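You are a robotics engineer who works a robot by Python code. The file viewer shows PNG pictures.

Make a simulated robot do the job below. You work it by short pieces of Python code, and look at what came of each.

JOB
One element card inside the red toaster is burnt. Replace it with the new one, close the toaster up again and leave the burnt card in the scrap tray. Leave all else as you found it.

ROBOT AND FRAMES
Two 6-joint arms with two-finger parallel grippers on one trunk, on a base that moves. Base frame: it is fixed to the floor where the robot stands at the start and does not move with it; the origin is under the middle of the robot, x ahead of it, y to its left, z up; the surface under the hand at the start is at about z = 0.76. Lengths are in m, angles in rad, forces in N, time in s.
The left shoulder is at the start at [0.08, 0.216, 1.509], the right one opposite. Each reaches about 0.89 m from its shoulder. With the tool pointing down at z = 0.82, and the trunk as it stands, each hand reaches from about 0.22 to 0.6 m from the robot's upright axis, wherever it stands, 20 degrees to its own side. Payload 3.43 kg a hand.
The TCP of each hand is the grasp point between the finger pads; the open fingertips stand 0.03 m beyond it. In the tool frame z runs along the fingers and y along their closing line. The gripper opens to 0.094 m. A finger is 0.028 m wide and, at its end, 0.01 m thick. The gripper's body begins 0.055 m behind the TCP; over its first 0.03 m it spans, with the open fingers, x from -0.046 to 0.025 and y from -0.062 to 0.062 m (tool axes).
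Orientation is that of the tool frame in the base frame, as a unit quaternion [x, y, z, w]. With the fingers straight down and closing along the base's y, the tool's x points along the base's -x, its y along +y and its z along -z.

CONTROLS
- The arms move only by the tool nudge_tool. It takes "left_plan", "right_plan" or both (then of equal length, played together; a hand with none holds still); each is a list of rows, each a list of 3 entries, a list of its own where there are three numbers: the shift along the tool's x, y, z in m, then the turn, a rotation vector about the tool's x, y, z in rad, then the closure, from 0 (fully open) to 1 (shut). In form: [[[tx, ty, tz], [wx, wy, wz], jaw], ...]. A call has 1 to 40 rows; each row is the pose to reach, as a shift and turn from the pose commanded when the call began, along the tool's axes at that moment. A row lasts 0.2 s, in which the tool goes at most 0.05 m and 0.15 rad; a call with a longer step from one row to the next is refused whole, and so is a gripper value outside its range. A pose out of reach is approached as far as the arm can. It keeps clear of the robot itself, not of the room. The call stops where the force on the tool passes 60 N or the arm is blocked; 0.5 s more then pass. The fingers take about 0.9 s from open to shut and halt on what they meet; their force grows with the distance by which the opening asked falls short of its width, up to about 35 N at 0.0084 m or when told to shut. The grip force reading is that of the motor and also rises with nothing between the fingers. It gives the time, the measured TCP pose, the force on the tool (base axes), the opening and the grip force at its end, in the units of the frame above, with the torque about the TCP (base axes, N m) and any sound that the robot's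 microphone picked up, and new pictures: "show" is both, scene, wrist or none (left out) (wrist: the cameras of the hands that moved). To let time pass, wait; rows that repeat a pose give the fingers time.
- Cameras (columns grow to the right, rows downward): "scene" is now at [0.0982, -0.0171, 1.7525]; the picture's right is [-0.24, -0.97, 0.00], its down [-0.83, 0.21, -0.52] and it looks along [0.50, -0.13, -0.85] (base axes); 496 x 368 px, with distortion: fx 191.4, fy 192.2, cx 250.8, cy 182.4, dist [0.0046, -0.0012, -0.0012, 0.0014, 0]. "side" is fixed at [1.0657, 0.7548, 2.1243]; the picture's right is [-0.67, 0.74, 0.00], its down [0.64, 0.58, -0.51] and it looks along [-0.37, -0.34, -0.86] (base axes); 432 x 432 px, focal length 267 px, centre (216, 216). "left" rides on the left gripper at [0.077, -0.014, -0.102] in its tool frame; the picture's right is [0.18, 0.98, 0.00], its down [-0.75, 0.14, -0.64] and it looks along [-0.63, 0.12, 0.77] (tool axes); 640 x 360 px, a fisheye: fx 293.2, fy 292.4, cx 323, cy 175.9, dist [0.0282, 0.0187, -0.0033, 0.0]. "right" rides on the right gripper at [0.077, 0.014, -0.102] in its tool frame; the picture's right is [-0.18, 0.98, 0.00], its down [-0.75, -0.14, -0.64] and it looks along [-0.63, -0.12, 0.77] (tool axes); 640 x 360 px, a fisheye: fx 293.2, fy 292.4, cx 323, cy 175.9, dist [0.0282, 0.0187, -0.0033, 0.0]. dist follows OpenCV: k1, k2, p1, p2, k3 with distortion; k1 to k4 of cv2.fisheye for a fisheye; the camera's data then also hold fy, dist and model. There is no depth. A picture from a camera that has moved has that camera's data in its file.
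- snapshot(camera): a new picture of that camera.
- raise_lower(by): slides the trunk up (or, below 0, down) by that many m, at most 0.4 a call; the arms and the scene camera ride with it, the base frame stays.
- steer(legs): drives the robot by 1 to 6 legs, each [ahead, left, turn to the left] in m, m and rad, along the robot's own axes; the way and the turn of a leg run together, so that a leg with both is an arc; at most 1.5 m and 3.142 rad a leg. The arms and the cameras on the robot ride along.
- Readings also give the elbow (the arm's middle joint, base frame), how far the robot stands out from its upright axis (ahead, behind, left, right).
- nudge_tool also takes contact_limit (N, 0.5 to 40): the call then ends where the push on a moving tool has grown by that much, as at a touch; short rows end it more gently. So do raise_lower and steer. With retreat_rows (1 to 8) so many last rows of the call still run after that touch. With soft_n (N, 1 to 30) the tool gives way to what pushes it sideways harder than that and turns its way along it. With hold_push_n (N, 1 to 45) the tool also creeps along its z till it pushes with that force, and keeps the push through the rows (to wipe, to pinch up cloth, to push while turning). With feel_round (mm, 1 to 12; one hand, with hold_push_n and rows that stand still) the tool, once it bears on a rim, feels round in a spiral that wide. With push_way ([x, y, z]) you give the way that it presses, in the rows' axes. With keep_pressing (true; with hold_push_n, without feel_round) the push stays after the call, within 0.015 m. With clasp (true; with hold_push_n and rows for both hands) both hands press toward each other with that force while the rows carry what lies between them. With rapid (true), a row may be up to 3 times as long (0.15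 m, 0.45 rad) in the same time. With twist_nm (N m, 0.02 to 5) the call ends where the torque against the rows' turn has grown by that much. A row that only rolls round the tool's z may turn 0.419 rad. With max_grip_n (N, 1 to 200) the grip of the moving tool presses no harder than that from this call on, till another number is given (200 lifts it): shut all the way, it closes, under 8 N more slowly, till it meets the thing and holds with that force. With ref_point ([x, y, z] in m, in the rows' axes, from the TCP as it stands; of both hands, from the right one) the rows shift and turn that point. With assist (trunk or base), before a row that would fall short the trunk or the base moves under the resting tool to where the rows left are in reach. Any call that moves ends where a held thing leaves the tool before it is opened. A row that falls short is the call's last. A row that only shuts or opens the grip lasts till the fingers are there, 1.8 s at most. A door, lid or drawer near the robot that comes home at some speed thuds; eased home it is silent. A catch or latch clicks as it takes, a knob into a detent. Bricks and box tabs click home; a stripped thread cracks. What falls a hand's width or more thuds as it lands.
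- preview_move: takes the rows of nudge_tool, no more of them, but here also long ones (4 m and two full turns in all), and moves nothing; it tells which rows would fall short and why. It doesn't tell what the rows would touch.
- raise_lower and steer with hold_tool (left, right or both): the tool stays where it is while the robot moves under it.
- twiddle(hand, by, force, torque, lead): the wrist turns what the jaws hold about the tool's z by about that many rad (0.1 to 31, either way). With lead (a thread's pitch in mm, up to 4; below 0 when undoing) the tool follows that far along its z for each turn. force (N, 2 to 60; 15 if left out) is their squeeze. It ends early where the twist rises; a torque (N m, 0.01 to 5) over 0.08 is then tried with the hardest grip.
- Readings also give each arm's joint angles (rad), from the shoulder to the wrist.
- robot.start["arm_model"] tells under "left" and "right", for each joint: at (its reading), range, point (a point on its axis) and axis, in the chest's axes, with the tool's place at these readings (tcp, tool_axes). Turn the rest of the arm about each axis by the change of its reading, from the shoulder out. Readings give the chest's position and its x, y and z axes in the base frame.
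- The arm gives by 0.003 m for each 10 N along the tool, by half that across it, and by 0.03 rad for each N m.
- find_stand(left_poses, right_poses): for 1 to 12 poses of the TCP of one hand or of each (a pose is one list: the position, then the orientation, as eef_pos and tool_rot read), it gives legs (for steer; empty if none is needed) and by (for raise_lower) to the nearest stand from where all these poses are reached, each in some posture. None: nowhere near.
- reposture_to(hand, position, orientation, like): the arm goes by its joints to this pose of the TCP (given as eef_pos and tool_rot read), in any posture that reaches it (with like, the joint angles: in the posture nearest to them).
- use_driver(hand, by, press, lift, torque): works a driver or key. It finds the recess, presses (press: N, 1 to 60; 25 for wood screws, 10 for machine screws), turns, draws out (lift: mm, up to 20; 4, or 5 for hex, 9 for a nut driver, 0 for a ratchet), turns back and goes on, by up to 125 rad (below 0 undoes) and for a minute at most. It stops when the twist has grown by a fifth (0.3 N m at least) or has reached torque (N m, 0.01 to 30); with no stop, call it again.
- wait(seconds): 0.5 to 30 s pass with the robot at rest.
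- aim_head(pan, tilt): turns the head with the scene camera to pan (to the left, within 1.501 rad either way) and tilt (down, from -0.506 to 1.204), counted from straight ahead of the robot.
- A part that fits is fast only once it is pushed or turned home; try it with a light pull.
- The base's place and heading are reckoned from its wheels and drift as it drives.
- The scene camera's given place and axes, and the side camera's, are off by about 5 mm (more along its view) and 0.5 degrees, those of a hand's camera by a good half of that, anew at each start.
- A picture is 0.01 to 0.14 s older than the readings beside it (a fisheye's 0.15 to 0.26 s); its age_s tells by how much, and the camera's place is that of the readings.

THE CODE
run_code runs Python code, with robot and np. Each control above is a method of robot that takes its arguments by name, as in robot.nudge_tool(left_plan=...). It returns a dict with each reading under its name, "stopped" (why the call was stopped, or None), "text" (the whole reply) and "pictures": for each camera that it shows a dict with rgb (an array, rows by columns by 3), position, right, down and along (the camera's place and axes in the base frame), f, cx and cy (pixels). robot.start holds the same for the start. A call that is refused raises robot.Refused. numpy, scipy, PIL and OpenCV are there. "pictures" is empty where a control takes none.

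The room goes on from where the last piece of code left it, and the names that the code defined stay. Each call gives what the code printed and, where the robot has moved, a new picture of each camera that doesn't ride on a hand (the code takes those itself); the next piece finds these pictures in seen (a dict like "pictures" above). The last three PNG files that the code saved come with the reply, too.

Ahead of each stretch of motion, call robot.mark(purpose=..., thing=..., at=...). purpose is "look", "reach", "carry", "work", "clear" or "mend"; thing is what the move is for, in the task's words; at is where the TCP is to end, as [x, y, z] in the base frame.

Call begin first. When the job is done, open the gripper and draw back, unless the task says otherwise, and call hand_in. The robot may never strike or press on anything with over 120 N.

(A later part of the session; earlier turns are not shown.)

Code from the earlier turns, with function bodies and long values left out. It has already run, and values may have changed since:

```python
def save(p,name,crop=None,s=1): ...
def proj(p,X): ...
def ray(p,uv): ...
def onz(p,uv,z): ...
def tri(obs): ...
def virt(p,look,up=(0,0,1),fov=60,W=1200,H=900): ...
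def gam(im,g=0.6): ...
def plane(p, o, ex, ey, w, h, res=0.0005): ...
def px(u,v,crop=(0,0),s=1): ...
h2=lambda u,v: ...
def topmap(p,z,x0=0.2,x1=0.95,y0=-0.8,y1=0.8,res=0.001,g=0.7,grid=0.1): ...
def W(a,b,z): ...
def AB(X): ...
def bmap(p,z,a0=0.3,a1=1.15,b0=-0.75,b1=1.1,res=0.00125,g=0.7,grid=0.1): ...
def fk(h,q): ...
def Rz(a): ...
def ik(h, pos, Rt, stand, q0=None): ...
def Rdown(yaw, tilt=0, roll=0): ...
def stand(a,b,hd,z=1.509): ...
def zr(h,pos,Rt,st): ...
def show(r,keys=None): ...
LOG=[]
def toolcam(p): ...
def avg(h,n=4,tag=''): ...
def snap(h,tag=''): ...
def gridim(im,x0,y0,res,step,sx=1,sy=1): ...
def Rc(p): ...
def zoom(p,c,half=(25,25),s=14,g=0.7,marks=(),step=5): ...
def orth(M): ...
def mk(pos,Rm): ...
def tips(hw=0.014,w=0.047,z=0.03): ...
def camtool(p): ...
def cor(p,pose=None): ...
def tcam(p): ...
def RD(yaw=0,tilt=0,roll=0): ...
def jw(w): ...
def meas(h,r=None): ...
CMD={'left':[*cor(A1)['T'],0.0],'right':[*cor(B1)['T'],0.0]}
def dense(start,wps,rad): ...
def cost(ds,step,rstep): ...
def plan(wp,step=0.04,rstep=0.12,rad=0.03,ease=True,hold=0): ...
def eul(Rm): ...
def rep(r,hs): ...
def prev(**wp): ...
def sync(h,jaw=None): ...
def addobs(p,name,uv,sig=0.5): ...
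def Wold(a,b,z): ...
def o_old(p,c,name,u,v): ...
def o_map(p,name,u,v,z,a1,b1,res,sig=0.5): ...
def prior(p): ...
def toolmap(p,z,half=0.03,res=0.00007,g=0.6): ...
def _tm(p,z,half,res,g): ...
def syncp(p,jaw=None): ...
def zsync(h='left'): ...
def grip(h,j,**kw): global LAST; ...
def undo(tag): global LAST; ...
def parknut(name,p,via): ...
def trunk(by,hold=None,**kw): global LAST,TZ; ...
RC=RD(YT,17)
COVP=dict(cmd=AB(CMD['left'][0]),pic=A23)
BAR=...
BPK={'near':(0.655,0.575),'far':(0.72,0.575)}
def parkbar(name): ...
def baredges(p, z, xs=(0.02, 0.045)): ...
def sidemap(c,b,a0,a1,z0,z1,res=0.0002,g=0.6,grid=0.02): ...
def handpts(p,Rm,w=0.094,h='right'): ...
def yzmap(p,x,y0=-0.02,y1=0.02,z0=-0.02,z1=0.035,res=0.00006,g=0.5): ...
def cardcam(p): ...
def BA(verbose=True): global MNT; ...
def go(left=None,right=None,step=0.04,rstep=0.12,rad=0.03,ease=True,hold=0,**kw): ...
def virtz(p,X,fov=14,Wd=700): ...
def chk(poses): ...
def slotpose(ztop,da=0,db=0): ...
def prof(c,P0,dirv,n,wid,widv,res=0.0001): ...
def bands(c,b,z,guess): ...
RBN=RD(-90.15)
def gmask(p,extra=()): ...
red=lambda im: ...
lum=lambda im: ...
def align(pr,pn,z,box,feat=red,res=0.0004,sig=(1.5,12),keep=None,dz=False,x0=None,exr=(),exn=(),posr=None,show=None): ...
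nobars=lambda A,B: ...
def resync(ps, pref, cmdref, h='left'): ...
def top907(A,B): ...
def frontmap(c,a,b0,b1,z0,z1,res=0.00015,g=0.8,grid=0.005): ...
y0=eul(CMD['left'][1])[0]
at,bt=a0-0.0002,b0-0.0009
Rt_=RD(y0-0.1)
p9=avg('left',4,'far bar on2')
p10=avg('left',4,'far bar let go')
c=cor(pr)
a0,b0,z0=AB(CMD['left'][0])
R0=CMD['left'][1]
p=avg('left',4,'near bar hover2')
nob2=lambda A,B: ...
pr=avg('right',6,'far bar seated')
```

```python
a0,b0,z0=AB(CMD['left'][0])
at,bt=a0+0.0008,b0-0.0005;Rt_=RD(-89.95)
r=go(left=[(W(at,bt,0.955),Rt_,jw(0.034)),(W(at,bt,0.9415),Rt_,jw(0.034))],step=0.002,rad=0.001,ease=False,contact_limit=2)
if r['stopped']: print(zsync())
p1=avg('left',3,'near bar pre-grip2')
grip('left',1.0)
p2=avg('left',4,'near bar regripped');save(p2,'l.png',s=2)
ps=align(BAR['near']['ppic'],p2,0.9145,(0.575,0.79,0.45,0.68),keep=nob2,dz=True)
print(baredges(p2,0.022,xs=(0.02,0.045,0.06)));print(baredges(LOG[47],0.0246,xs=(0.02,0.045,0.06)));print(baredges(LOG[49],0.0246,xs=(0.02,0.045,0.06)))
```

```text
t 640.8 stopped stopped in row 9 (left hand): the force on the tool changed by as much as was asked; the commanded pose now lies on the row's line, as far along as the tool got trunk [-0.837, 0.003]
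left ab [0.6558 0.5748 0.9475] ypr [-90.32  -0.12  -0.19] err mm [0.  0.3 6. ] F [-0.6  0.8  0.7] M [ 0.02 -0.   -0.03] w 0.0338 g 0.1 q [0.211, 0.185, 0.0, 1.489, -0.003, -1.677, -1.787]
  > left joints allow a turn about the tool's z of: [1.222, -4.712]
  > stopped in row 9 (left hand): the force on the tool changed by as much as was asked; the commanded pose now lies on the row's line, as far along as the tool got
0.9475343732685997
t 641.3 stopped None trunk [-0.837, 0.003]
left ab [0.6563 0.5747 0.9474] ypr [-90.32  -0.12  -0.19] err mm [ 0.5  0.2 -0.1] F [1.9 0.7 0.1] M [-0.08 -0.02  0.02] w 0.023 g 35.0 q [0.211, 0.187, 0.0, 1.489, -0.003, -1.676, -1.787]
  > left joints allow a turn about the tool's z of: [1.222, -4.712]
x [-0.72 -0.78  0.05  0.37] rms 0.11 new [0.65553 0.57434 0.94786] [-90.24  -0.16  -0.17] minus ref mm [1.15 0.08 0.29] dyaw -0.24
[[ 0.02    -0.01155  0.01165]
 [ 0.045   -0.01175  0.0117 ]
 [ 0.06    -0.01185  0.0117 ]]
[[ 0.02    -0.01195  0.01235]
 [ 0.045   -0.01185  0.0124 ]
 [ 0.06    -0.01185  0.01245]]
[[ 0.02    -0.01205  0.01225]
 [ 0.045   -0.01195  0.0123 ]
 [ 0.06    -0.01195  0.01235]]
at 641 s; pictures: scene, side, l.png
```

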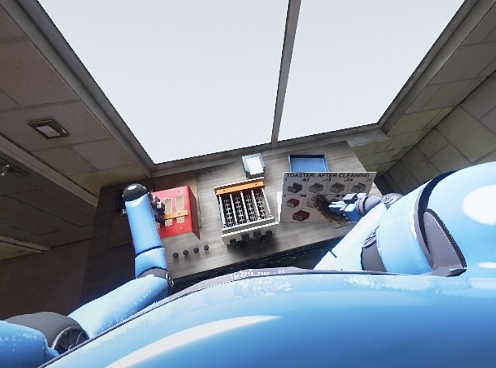

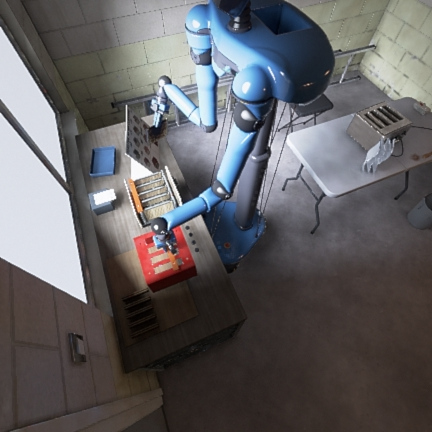

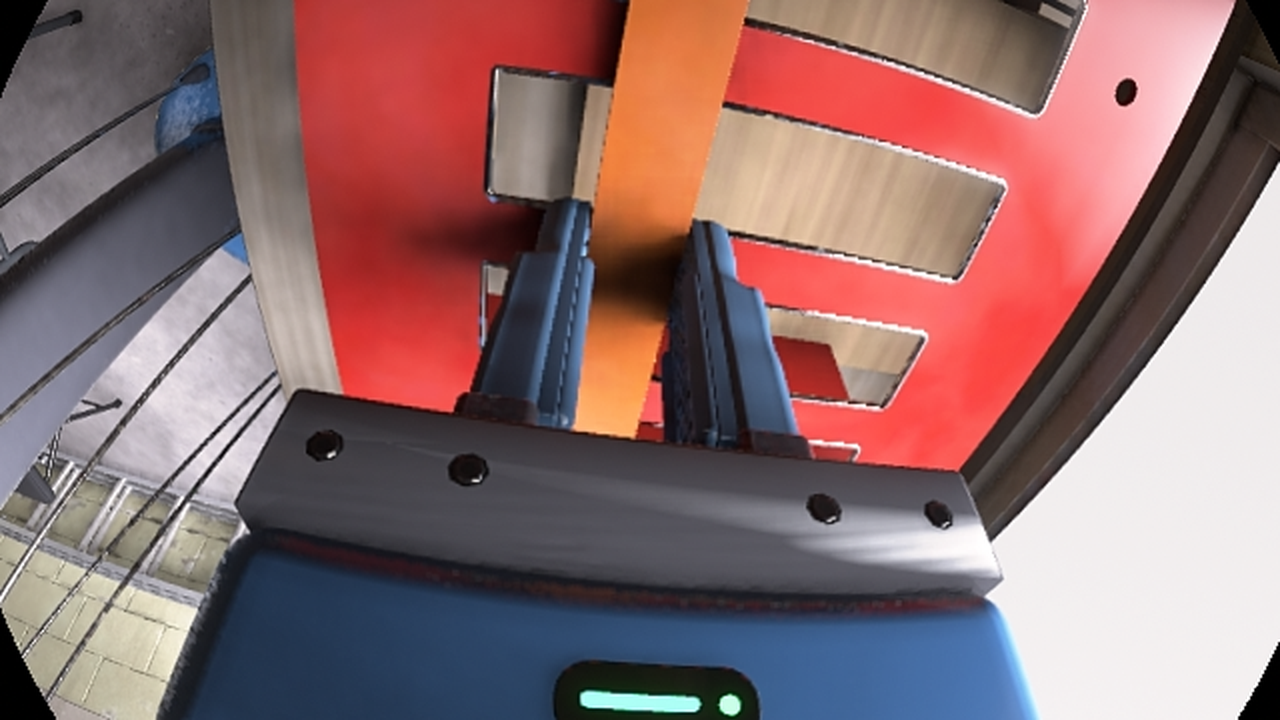

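```python
a0,b0,z0=AB(CMD['left'][0]);R0=CMD['left'][1]
robot.mark(purpose='reach',thing='near clamp bar, over a slot of the cover',at=W(a0,b0+0.0272,z0-0.0057).tolist())
grip('left',jw(0.032))
go(left=[(W(a0,b0+0.003,z0+0.005),R0,jw(0.032)),(W(a0,b0+0.0272,z0+0.005),R0,jw(0.032)),(W(a0,b0+0.0272,z0+0.002),R0,jw(0.032))],step=0.012,rad=0.002)
r=go(left=[(W(a0,b0+0.0272,z0-0.0057),R0,jw(0.032))],step=0.002,ease=False,contact_limit=3,hold=1)
if r['stopped']: print(zsync())
else:
    grip('left',1.0)
p2=avg('left',4,'near bar regripped2');save(p2,'l.png',s=2)
ps=align(BAR['near']['ppic'],p2,0.9145,(0.575,0.79,0.45,0.68),keep=nob2,dz=True)
print(baredges(p2,0.020,xs=(0.02,0.035,0.065)))
save(plane(tcam(p2),(0.075,-0.02,0.020),(0,1,0),(-1,0,0),0.04,0.04,0.00005),'s.png')
```

```text
t 642.1 stopped None trunk [-0.837, 0.003]
left ab [0.6561 0.5746 0.9474] ypr [-89.91  -0.12  -0.19] err mm [ 0.3  0.1 -0.1] F [-0.3  0.2  1. ] M [-0.01 -0.   -0.02] w 0.0319 g 0.0 q [0.211, 0.187, 0.0, 1.487, -0.002, -1.676, -1.78]
  > left joints allow a turn about the tool's z of: [1.222, -4.712]
t 643.4 stopped None trunk [-0.837, 0.003]
left ab [0.6565 0.6023 0.9484] ypr [-89.91  -0.12  -0.19] err mm [ 0.7  0.6 -1.1] F [-0.3  0.9 -0.2] M [-0.   -0.02 -0.03] w 0.0321 g 0.1 q [0.272, 0.204, 0.0, 1.468, -0.002, -1.676, -1.841]
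  > left joints allow a turn about the tool's z of: [1.047, -4.712]
t 644.6 stopped None trunk [-0.837, 0.003]
left ab [0.6566 0.6007 0.9418] ypr [-89.91  -0.12  -0.19] err mm [ 0.8 -1.  -0. ] F [ 0.3 -0.1 -0.4] M [-0.04  0.01 -0.02] w 0.0321 g 0.2 q [0.272, 0.206, 0.0, 1.442, -0.003, -1.649, -1.841]
  > left joints allow a turn about the tool's z of: [1.047, -4.712]
t 645.4 stopped None trunk [-0.837, 0.003]
left ab [0.6559 0.6009 0.9415] ypr [-89.91  -0.12  -0.19] err mm [ 0.1 -0.8 -0.3] F [-0.5 -0.7  0. ] M [ 0.07 -0.01  0.  ] w 0.0229 g 34.9 q [0.272, 0.204, 0.0, 1.443, -0.002, -1.649, -1.841]
  > left joints allow a turn about the tool's z of: [1.047, -4.712]
x [-0.51  0.19  0.05  0.61] rms 0.22 new [0.65558 0.60127 0.94132] [-89.85  -0.12  -0.13] minus ref mm [ 1.2  27.   -6.25] dyaw 0.15
[[ 0.02    -0.01215  0.0123 ]
 [ 0.035   -0.0121   0.01235]
 [ 0.065   -0.01175  0.01235]]
at 645 s; pictures: scene, side, l.png, s.png
```

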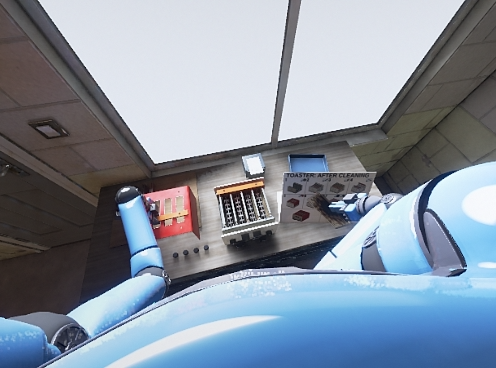

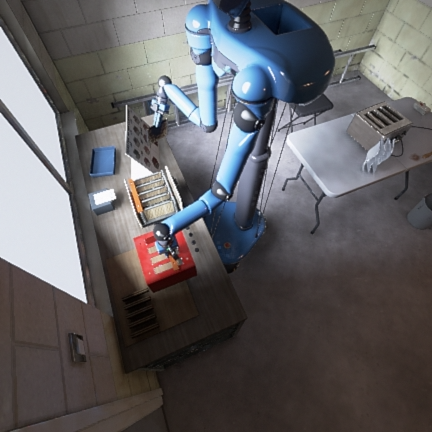

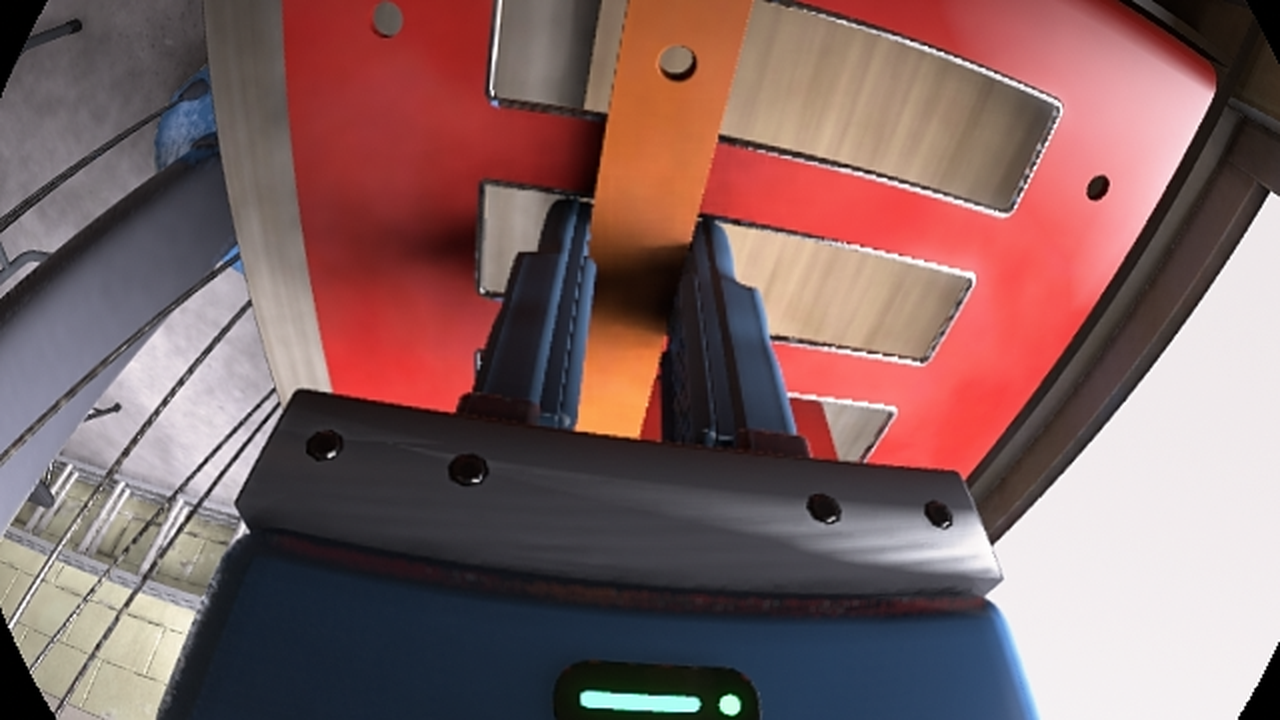

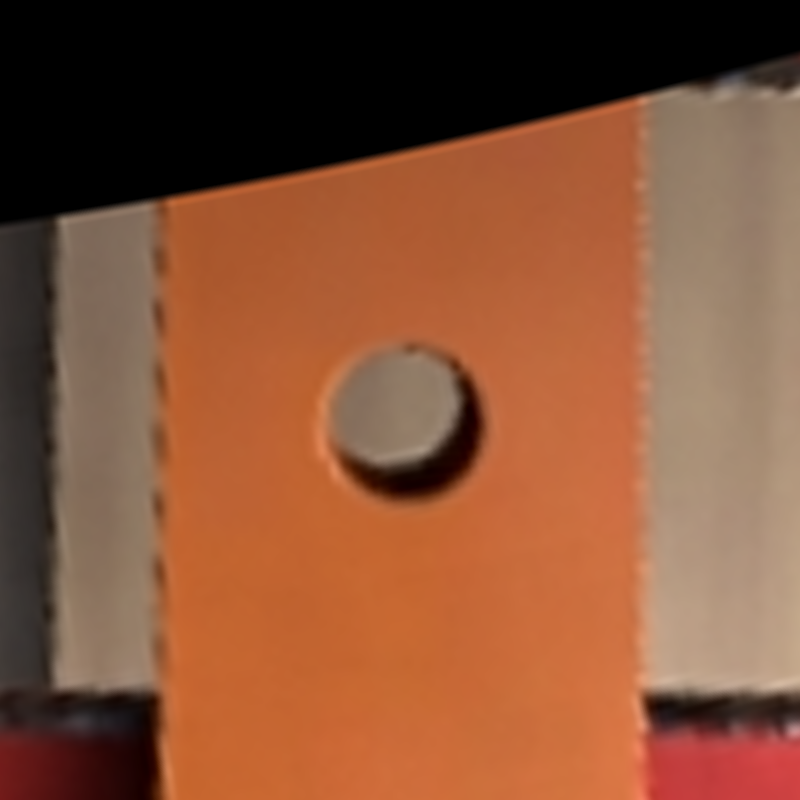

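```python
robot.mark(purpose='carry',thing='near clamp bar onto its studs',at=W(0.5427,0.2215,0.9345).tolist())
a0,b0,z0=AB(CMD['left'][0]);RBN2=RD(-90.0,0,0)
go(left=[(W(a0,b0,0.98),RBN2,1.0),(W(0.5427,0.2215,0.98),RBN2,1.0),(W(0.5427,0.2215,0.9585),RBN2,1.0)],step=0.03,rad=0.018,hold=1)
p8=avg('left',6,'near bar over studs');save(p8,'l.png',s=2)
print(baredges(p8,0.020,xs=(0.02,0.035,0.065)),AB(prior(p8)[0]),eul(prior(p8)[1]))
def nearfeat(A,B):
    k=np.zeros(A.shape,bool)
    for b in (0.1945,0.1405,0.0865): k|=(np.abs(B-b-0.001)<0.0075)&(A>0.575)&(A<0.712)
    return k
for ref in (49,47,45): align(LOG[ref],p8,0.907,(0.57,0.715,0.10,0.26),feat=lum,keep=nearfeat,sig=(1.2,6))
save(gam(plane(tcam(p8),(0.065,-0.01,0.020),(0,1,0),(-1,0,0),0.02,0.02,0.000025),0.7),'s.png')
pr=avg('right',6,'near bar over studs')
c=cor(pr);save(np.hstack([frontmap(c,0.5427,0.245,0.305,0.895,0.955,0.0001),frontmap(c,0.5427,0.085,0.145,0.895,0.955,0.0001)]),'r.png')
```

```text
t 649.3 stopped None trunk [-0.837, 0.003]
left ab [0.5436 0.222  0.9562] ypr [-89.91  -0.12  -0.19] err mm [ 0.9  0.5 -2.3] F [0.4 0.2 0.1] M [0.01 0.   0.01] w 0.0229 g 34.7 q [-0.723, 0.122, 0.0, 1.6, 0.0, -1.726, -0.846]
  > left joints allow a turn about the tool's z of: [2.094, -3.84]
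[[ 0.02    -0.0121   0.01235]
 [ 0.035   -0.0121   0.01235]
 [ 0.065   -0.01205  0.01235]] [0.5432904  0.22161412 0.95707071] [-89.84  -0.1   -0.22]
x [ 0.54 -1.45 -0.05] rms 0.6 new [0.54384 0.22017 0.95707] [-89.87  -0.1   -0.22] minus ref mm [  1.13  25.63 -12.69] dyaw 0.02
x [ 0.34 -1.35 -0.1 ] rms 0.6 new [0.54363 0.22026 0.95707] [-89.9   -0.1   -0.22] minus ref mm [ 1.18 26.43 17.52] dyaw 0.02
x [-1.06 -1.04  0.24] rms 0.63 new [0.54223 0.22057 0.95707] [-89.7   -0.1   -0.22] minus ref mm [-0.23 26.09  3.81] dyaw 0.27
at 649 s; pictures: scene, side, l.png, s.png, r.png
```

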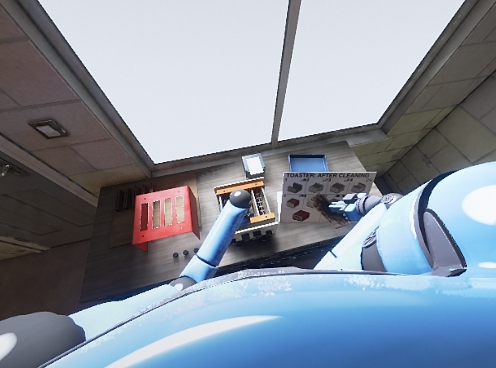

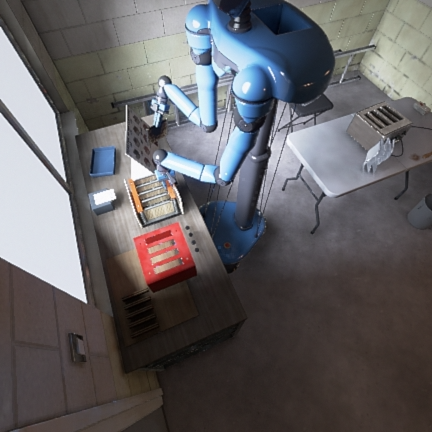

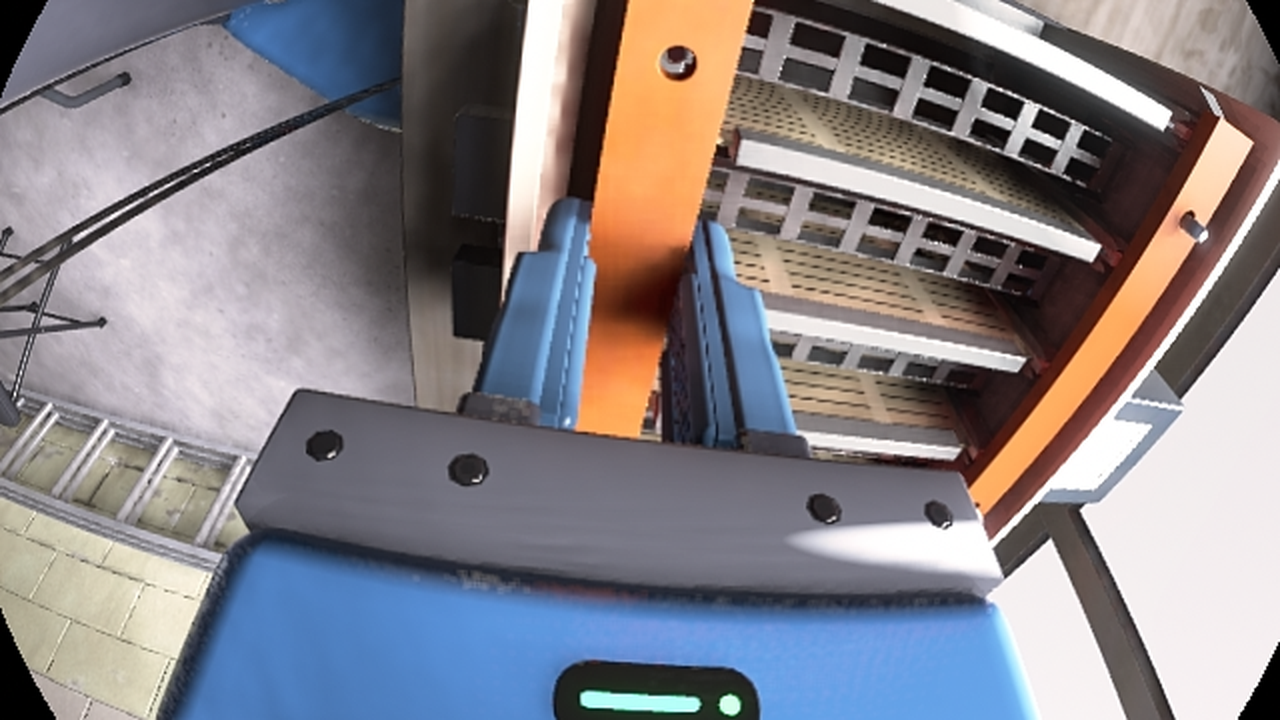

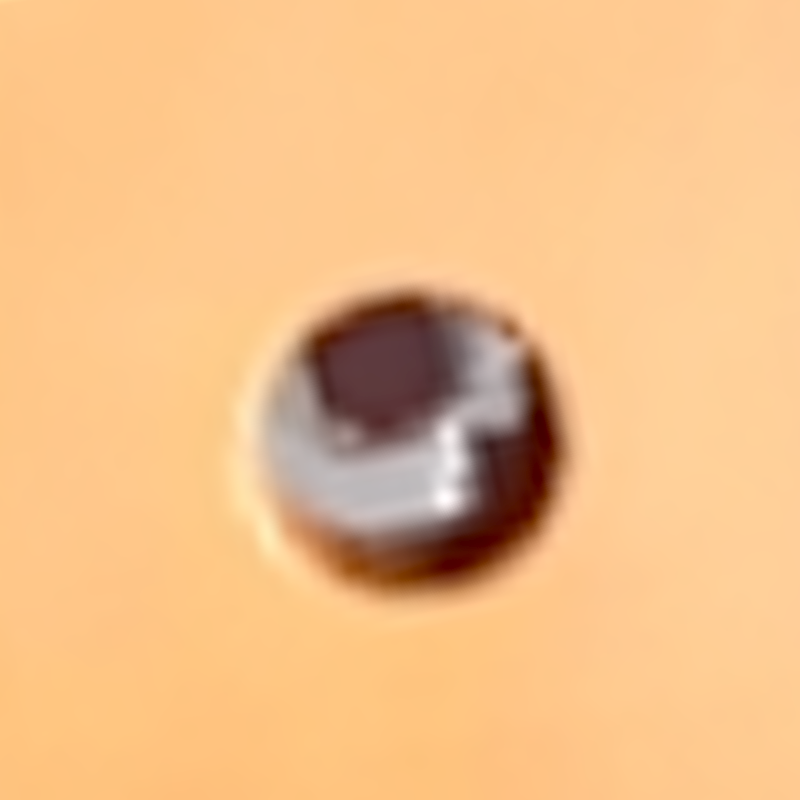

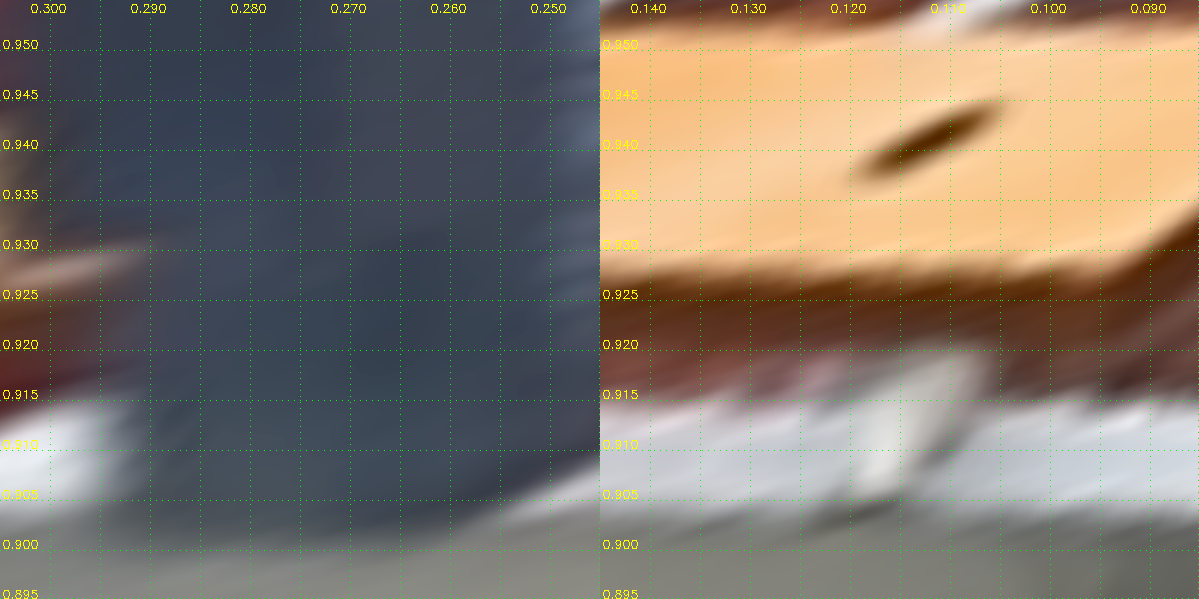

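```python
a0,b0,z0=AB(CMD['left'][0]);at,bt=a0+0.0002,b0-0.0002;Rt_=RD(-90.2)
r=go(left=[(W(at,bt,z0-0.001),Rt_,1.0),(W(at,bt,0.930),Rt_,1.0)],step=0.0018,rad=0.0003,ease=False,contact_limit=5)
print(zsync())
p9=avg('left',4,'near bar on');save(p9,'l.png',s=2)
pr=avg('right',4,'near bar on');save(gam(pr['rgb'],0.8),'r.png',crop=(350,0,600,190),s=5)
print(baredges(p9,0.020,xs=(0.02,0.035,0.065)))
```

```text
t 653.0 stopped stopped in row 16 (left hand): the force on the tool changed by as much as was asked; the commanded pose now lies on the row's line, as far along as the tool got trunk [-0.838, 0.002]
left ab [0.5428 0.2207 0.9332] ypr [-90.32  -0.22  -0.13] err mm [-0.1 -0.6  3.2] F [ 0.2 -0.   1.1] M [-0.03 -0.01 -0.01] w 0.0229 g 35.0 q [-0.723, 0.124, 0.0, 1.525, 0.0, -1.653, -0.855]
  > left joints allow a turn about the tool's z of: [2.094, -3.84]
  > stopped in row 16 (left hand): the force on the tool changed by as much as was asked; the commanded pose now lies on the row's line, as far along as the tool got
0.9337358440707934
[[ 0.02    -0.0121   0.01235]
 [ 0.035   -0.01205  0.0124 ]
 [ 0.065   -0.012    0.0124 ]]
at 653 s; pictures: scene, side, l.png, r.png
```

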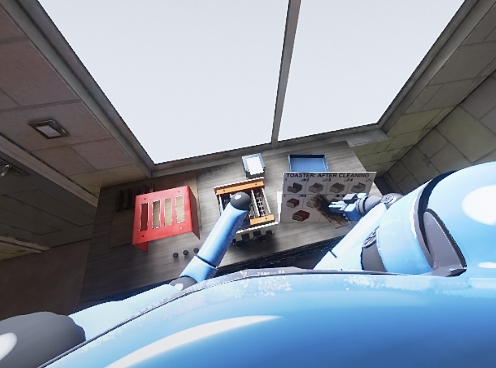

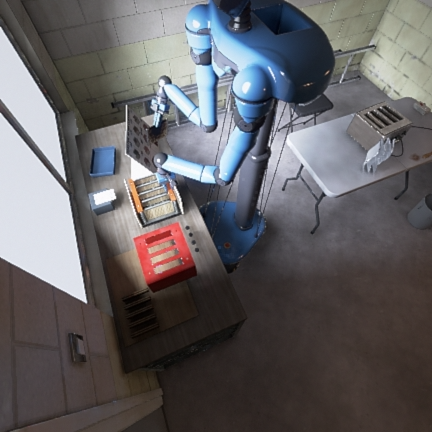

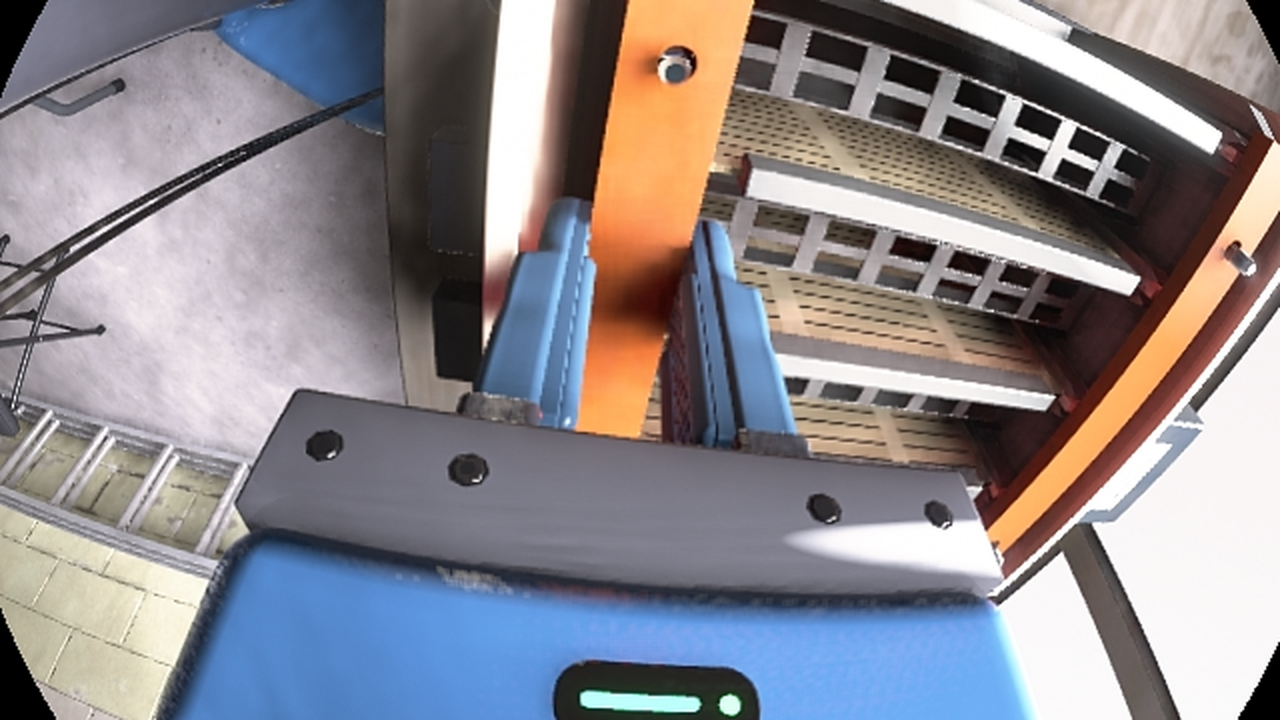

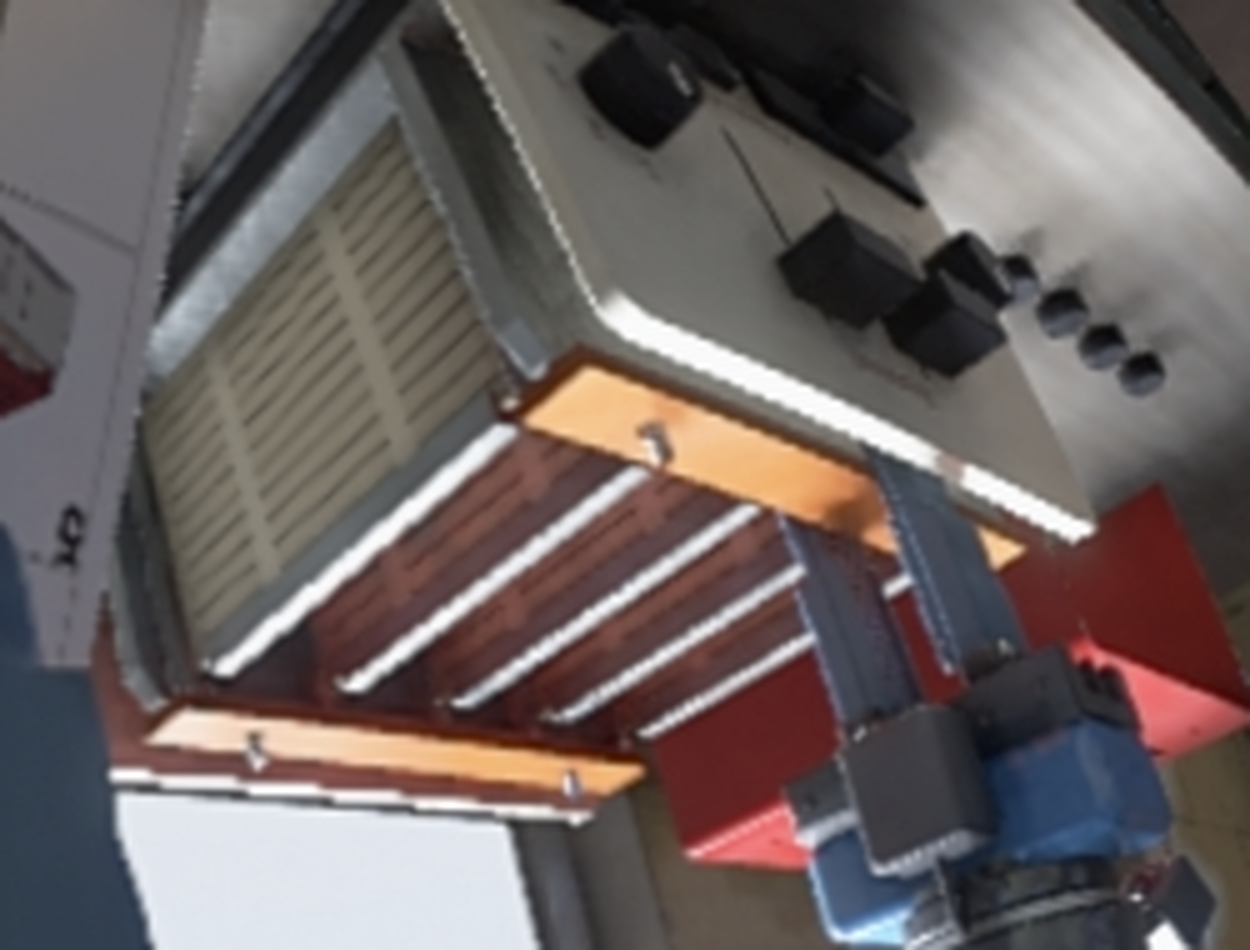

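```python
a0,b0,z0=AB(CMD['left'][0]);R0=CMD['left'][1]
robot.mark(purpose='clear',thing='near clamp bar on its studs',at=W(a0,b0,0.985).tolist())
grip('left',jw(0.0263))
p10=avg('left',3,'near bar let go')
print(eul(RC),COVP['cmd'],AB(prior(COVP['pic'])[0]),eul(prior(COVP['pic'])[1]))
robot.mark(purpose='reach',thing='red cover, by its middle web',at=W(*COVP['cmd']).tolist())
go(left=[(W(a0,b0,0.98),R0,jw(0.0263)),(W(0.61,0.40,1.0),RD(-45,8),jw(0.033)),(W(0.68,0.575,0.99),RC,jw(0.0355)),(W(0.68,0.575,0.957),RC,jw(0.0355))],step=0.04,rstep=0.125,rad=0.02,hold=1)
p=avg('left',4,'cover hover2');save(p,'l.png',s=2)
ps=align(COVP['pic'],p,0.9145,(0.575,0.80,0.45,0.70),dz=True,show='s.png')
pr=avg('right',6,'bars seated');save(gam(pr['rgb'],0.8),'r.png',crop=(350,0,600,190),s=5)
print([(i,q['tag'],q['h']) for i,q in enumerate(LOG) if 'cover' in q['tag']])
```

```text
t 653.8 stopped None trunk [-0.838, 0.002]
left ab [0.5427 0.2205 0.933 ] ypr [-9.032e+01 -1.600e-01 -4.000e-02] err mm [-0.2 -0.8 -0.7] F [ 0.5  0.3 -0.5] M [ 0.01 -0.   -0.04] w 0.0261 g 0.1 q [-0.723, 0.124, 0.0, 1.524, 0.0, -1.651, -0.855]
  > left joints allow a turn about the tool's z of: [2.094, -3.84]
[-0.15 17.   -0.  ] [0.68       0.575      0.92835897] [0.67959987 0.57512216 0.92823549] [ 0.07 16.74  0.06]
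t 658.1 stopped None trunk [-0.838, 0.002]
left ab [0.6812 0.5741 0.9573] ypr [-0.45 16.99 -0.05] err mm [ 1.2 -0.9  0.3] F [ 0.7 -0.6  0.1] M [-0.    0.03 -0.02] w 0.0353 g 0.1 q [0.236, 0.089, 0.0, 1.613, 0.072, -1.415, -0.243]
  > left joints allow a turn about the tool's z of: [2.618, -3.142]
x [-0.97  0.93 -0.17 -0.1 ] rms 0.27 new [0.68073 0.57538 0.95722] [-0.49 16.99 -0.13] minus ref mm [ 1.13  0.26 28.98] dyaw -0.56
[(32, 'cover hover', 'left'), (33, 'cover open', 'left'), (34, 'cover gripped', 'left'), (35, 'cover gripped', 'right'), (36, 'cover 30', 'left'), (37, 'cover 30', 'right'), (38, 'cover over mat', 'left'), (42, 'cover down', 'left'), (43, 'cover released', 'left'), (122, 'cover hover2', 'left')]
at 658 s; pictures: scene, side, l.png, s.png, r.png
```

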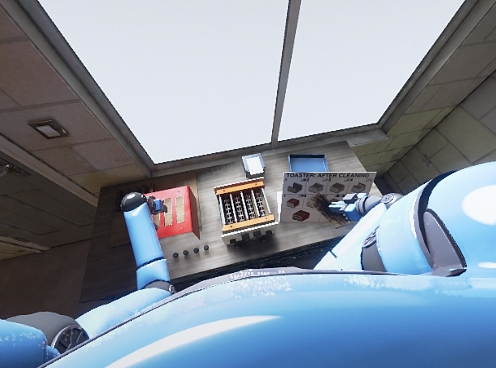

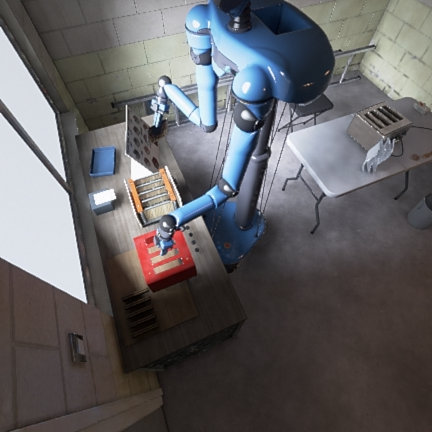

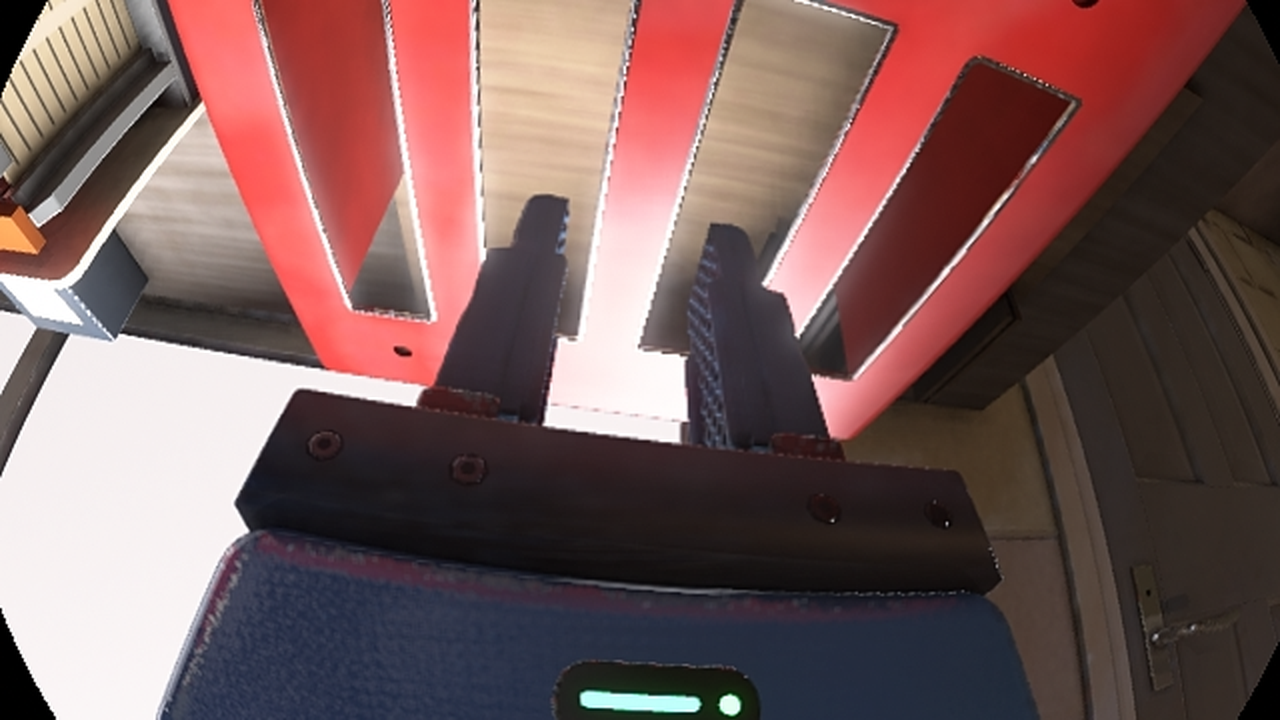

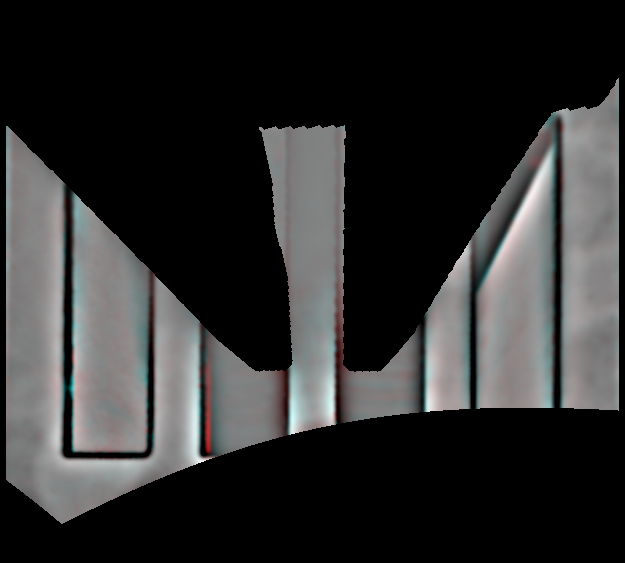

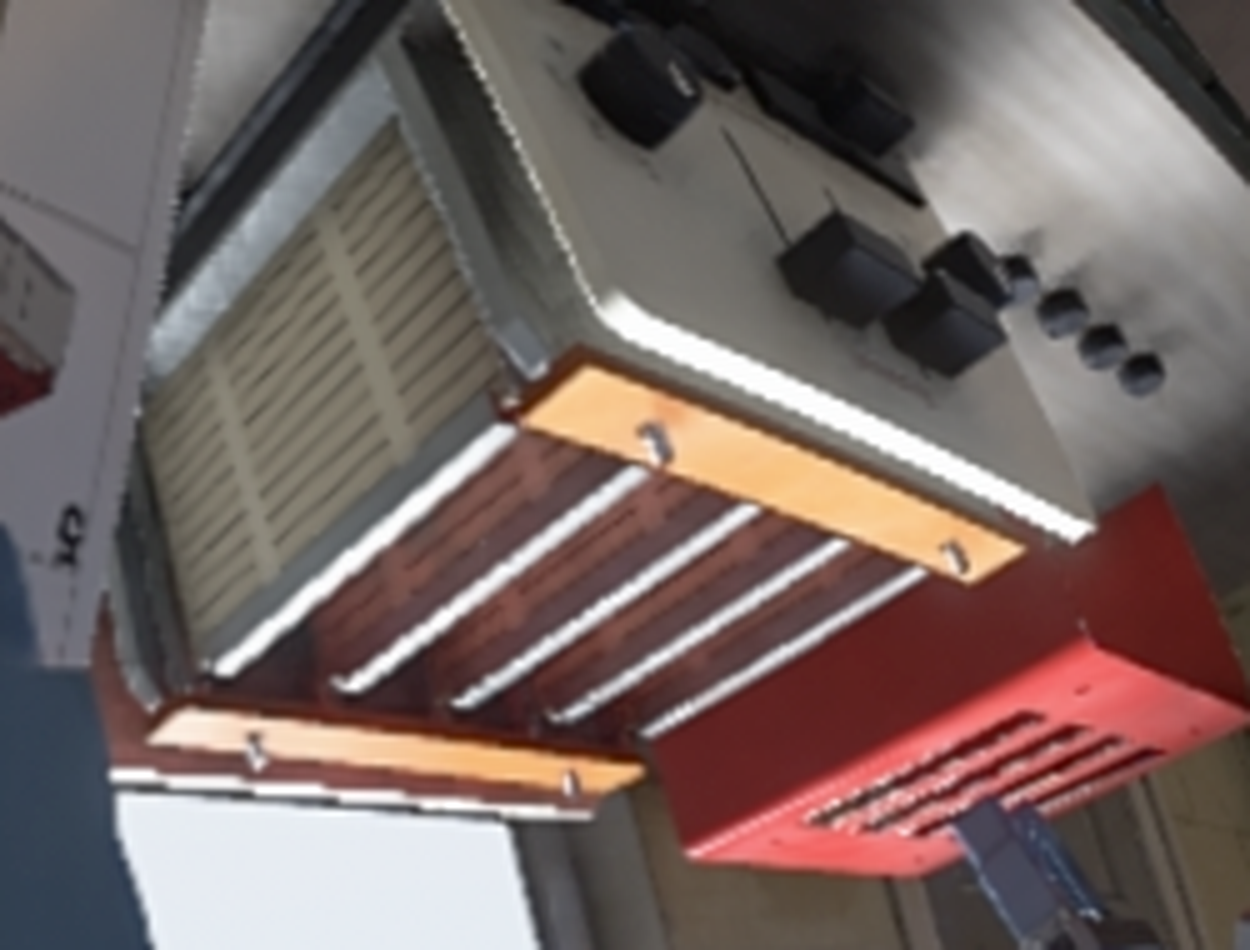

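```python
for i in (32,33,34,35,36,37,38,39,40,41,42,43):
    q=LOG[i];print(i,q['tag'],q['h'],q['t'],(AB(prior(q)[0]),eul(prior(q)[1])) if q['h'] in('left','right') else '')
save(np.vstack([np.hstack([LOG[34]['rgb'],LOG[36]['rgb']]),np.hstack([LOG[38]['rgb'],LOG[42]['rgb']])]),'l.png',s=1.5)
save(np.vstack([gam(LOG[35]['rgb'],0.7),gam(LOG[37]['rgb'],0.7)]),'r.png',s=2)
```

```text
32 cover hover left 532.7 (array([0.63123375, 0.1955495 , 0.96767364]), array([ 0.06, 17.04, -0.08]))
33 cover open left 534.1 (array([0.63126697, 0.19568306, 0.93209609]), array([ 0.04, 16.94,  0.07]))
34 cover gripped left 534.8 (array([0.63146035, 0.19536114, 0.93179134]), array([5.000e-02, 1.695e+01, 1.000e-02]))
35 cover gripped right 534.8 (array([ 0.47177669, -0.14930901,  1.07961398]), array([2.001e+01, 3.496e+01, 1.000e-02]))
36 cover 30 left 537.0 (array([0.63177527, 0.1945483 , 0.96318235]), array([ 0.05, 16.82,  0.07]))
37 cover 30 right 537.0 (array([ 0.47225852, -0.14929713,  1.07953395]), array([2.001e+01, 3.489e+01, 2.000e-02]))
38 cover over mat left 542.5 (array([0.67986987, 0.57387556, 0.95017657]), array([ 0.05, 16.83,  0.02]))
39 open right 542.5 (array([ 0.47293049, -0.14895344,  1.07976151]), array([20.06, 34.9 ,  0.  ]))
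40 open scene 542.5 
41  side 542.5 
42 cover down left 545.0 (array([0.67933918, 0.57528242, 0.92835897]), array([ 0.07, 16.72,  0.06]))
43 cover released left 545.7 (array([0.67959987, 0.57512216, 0.92823549]), array([ 0.07, 16.74,  0.06]))
at 658 s; pictures: l.png, r.png
```

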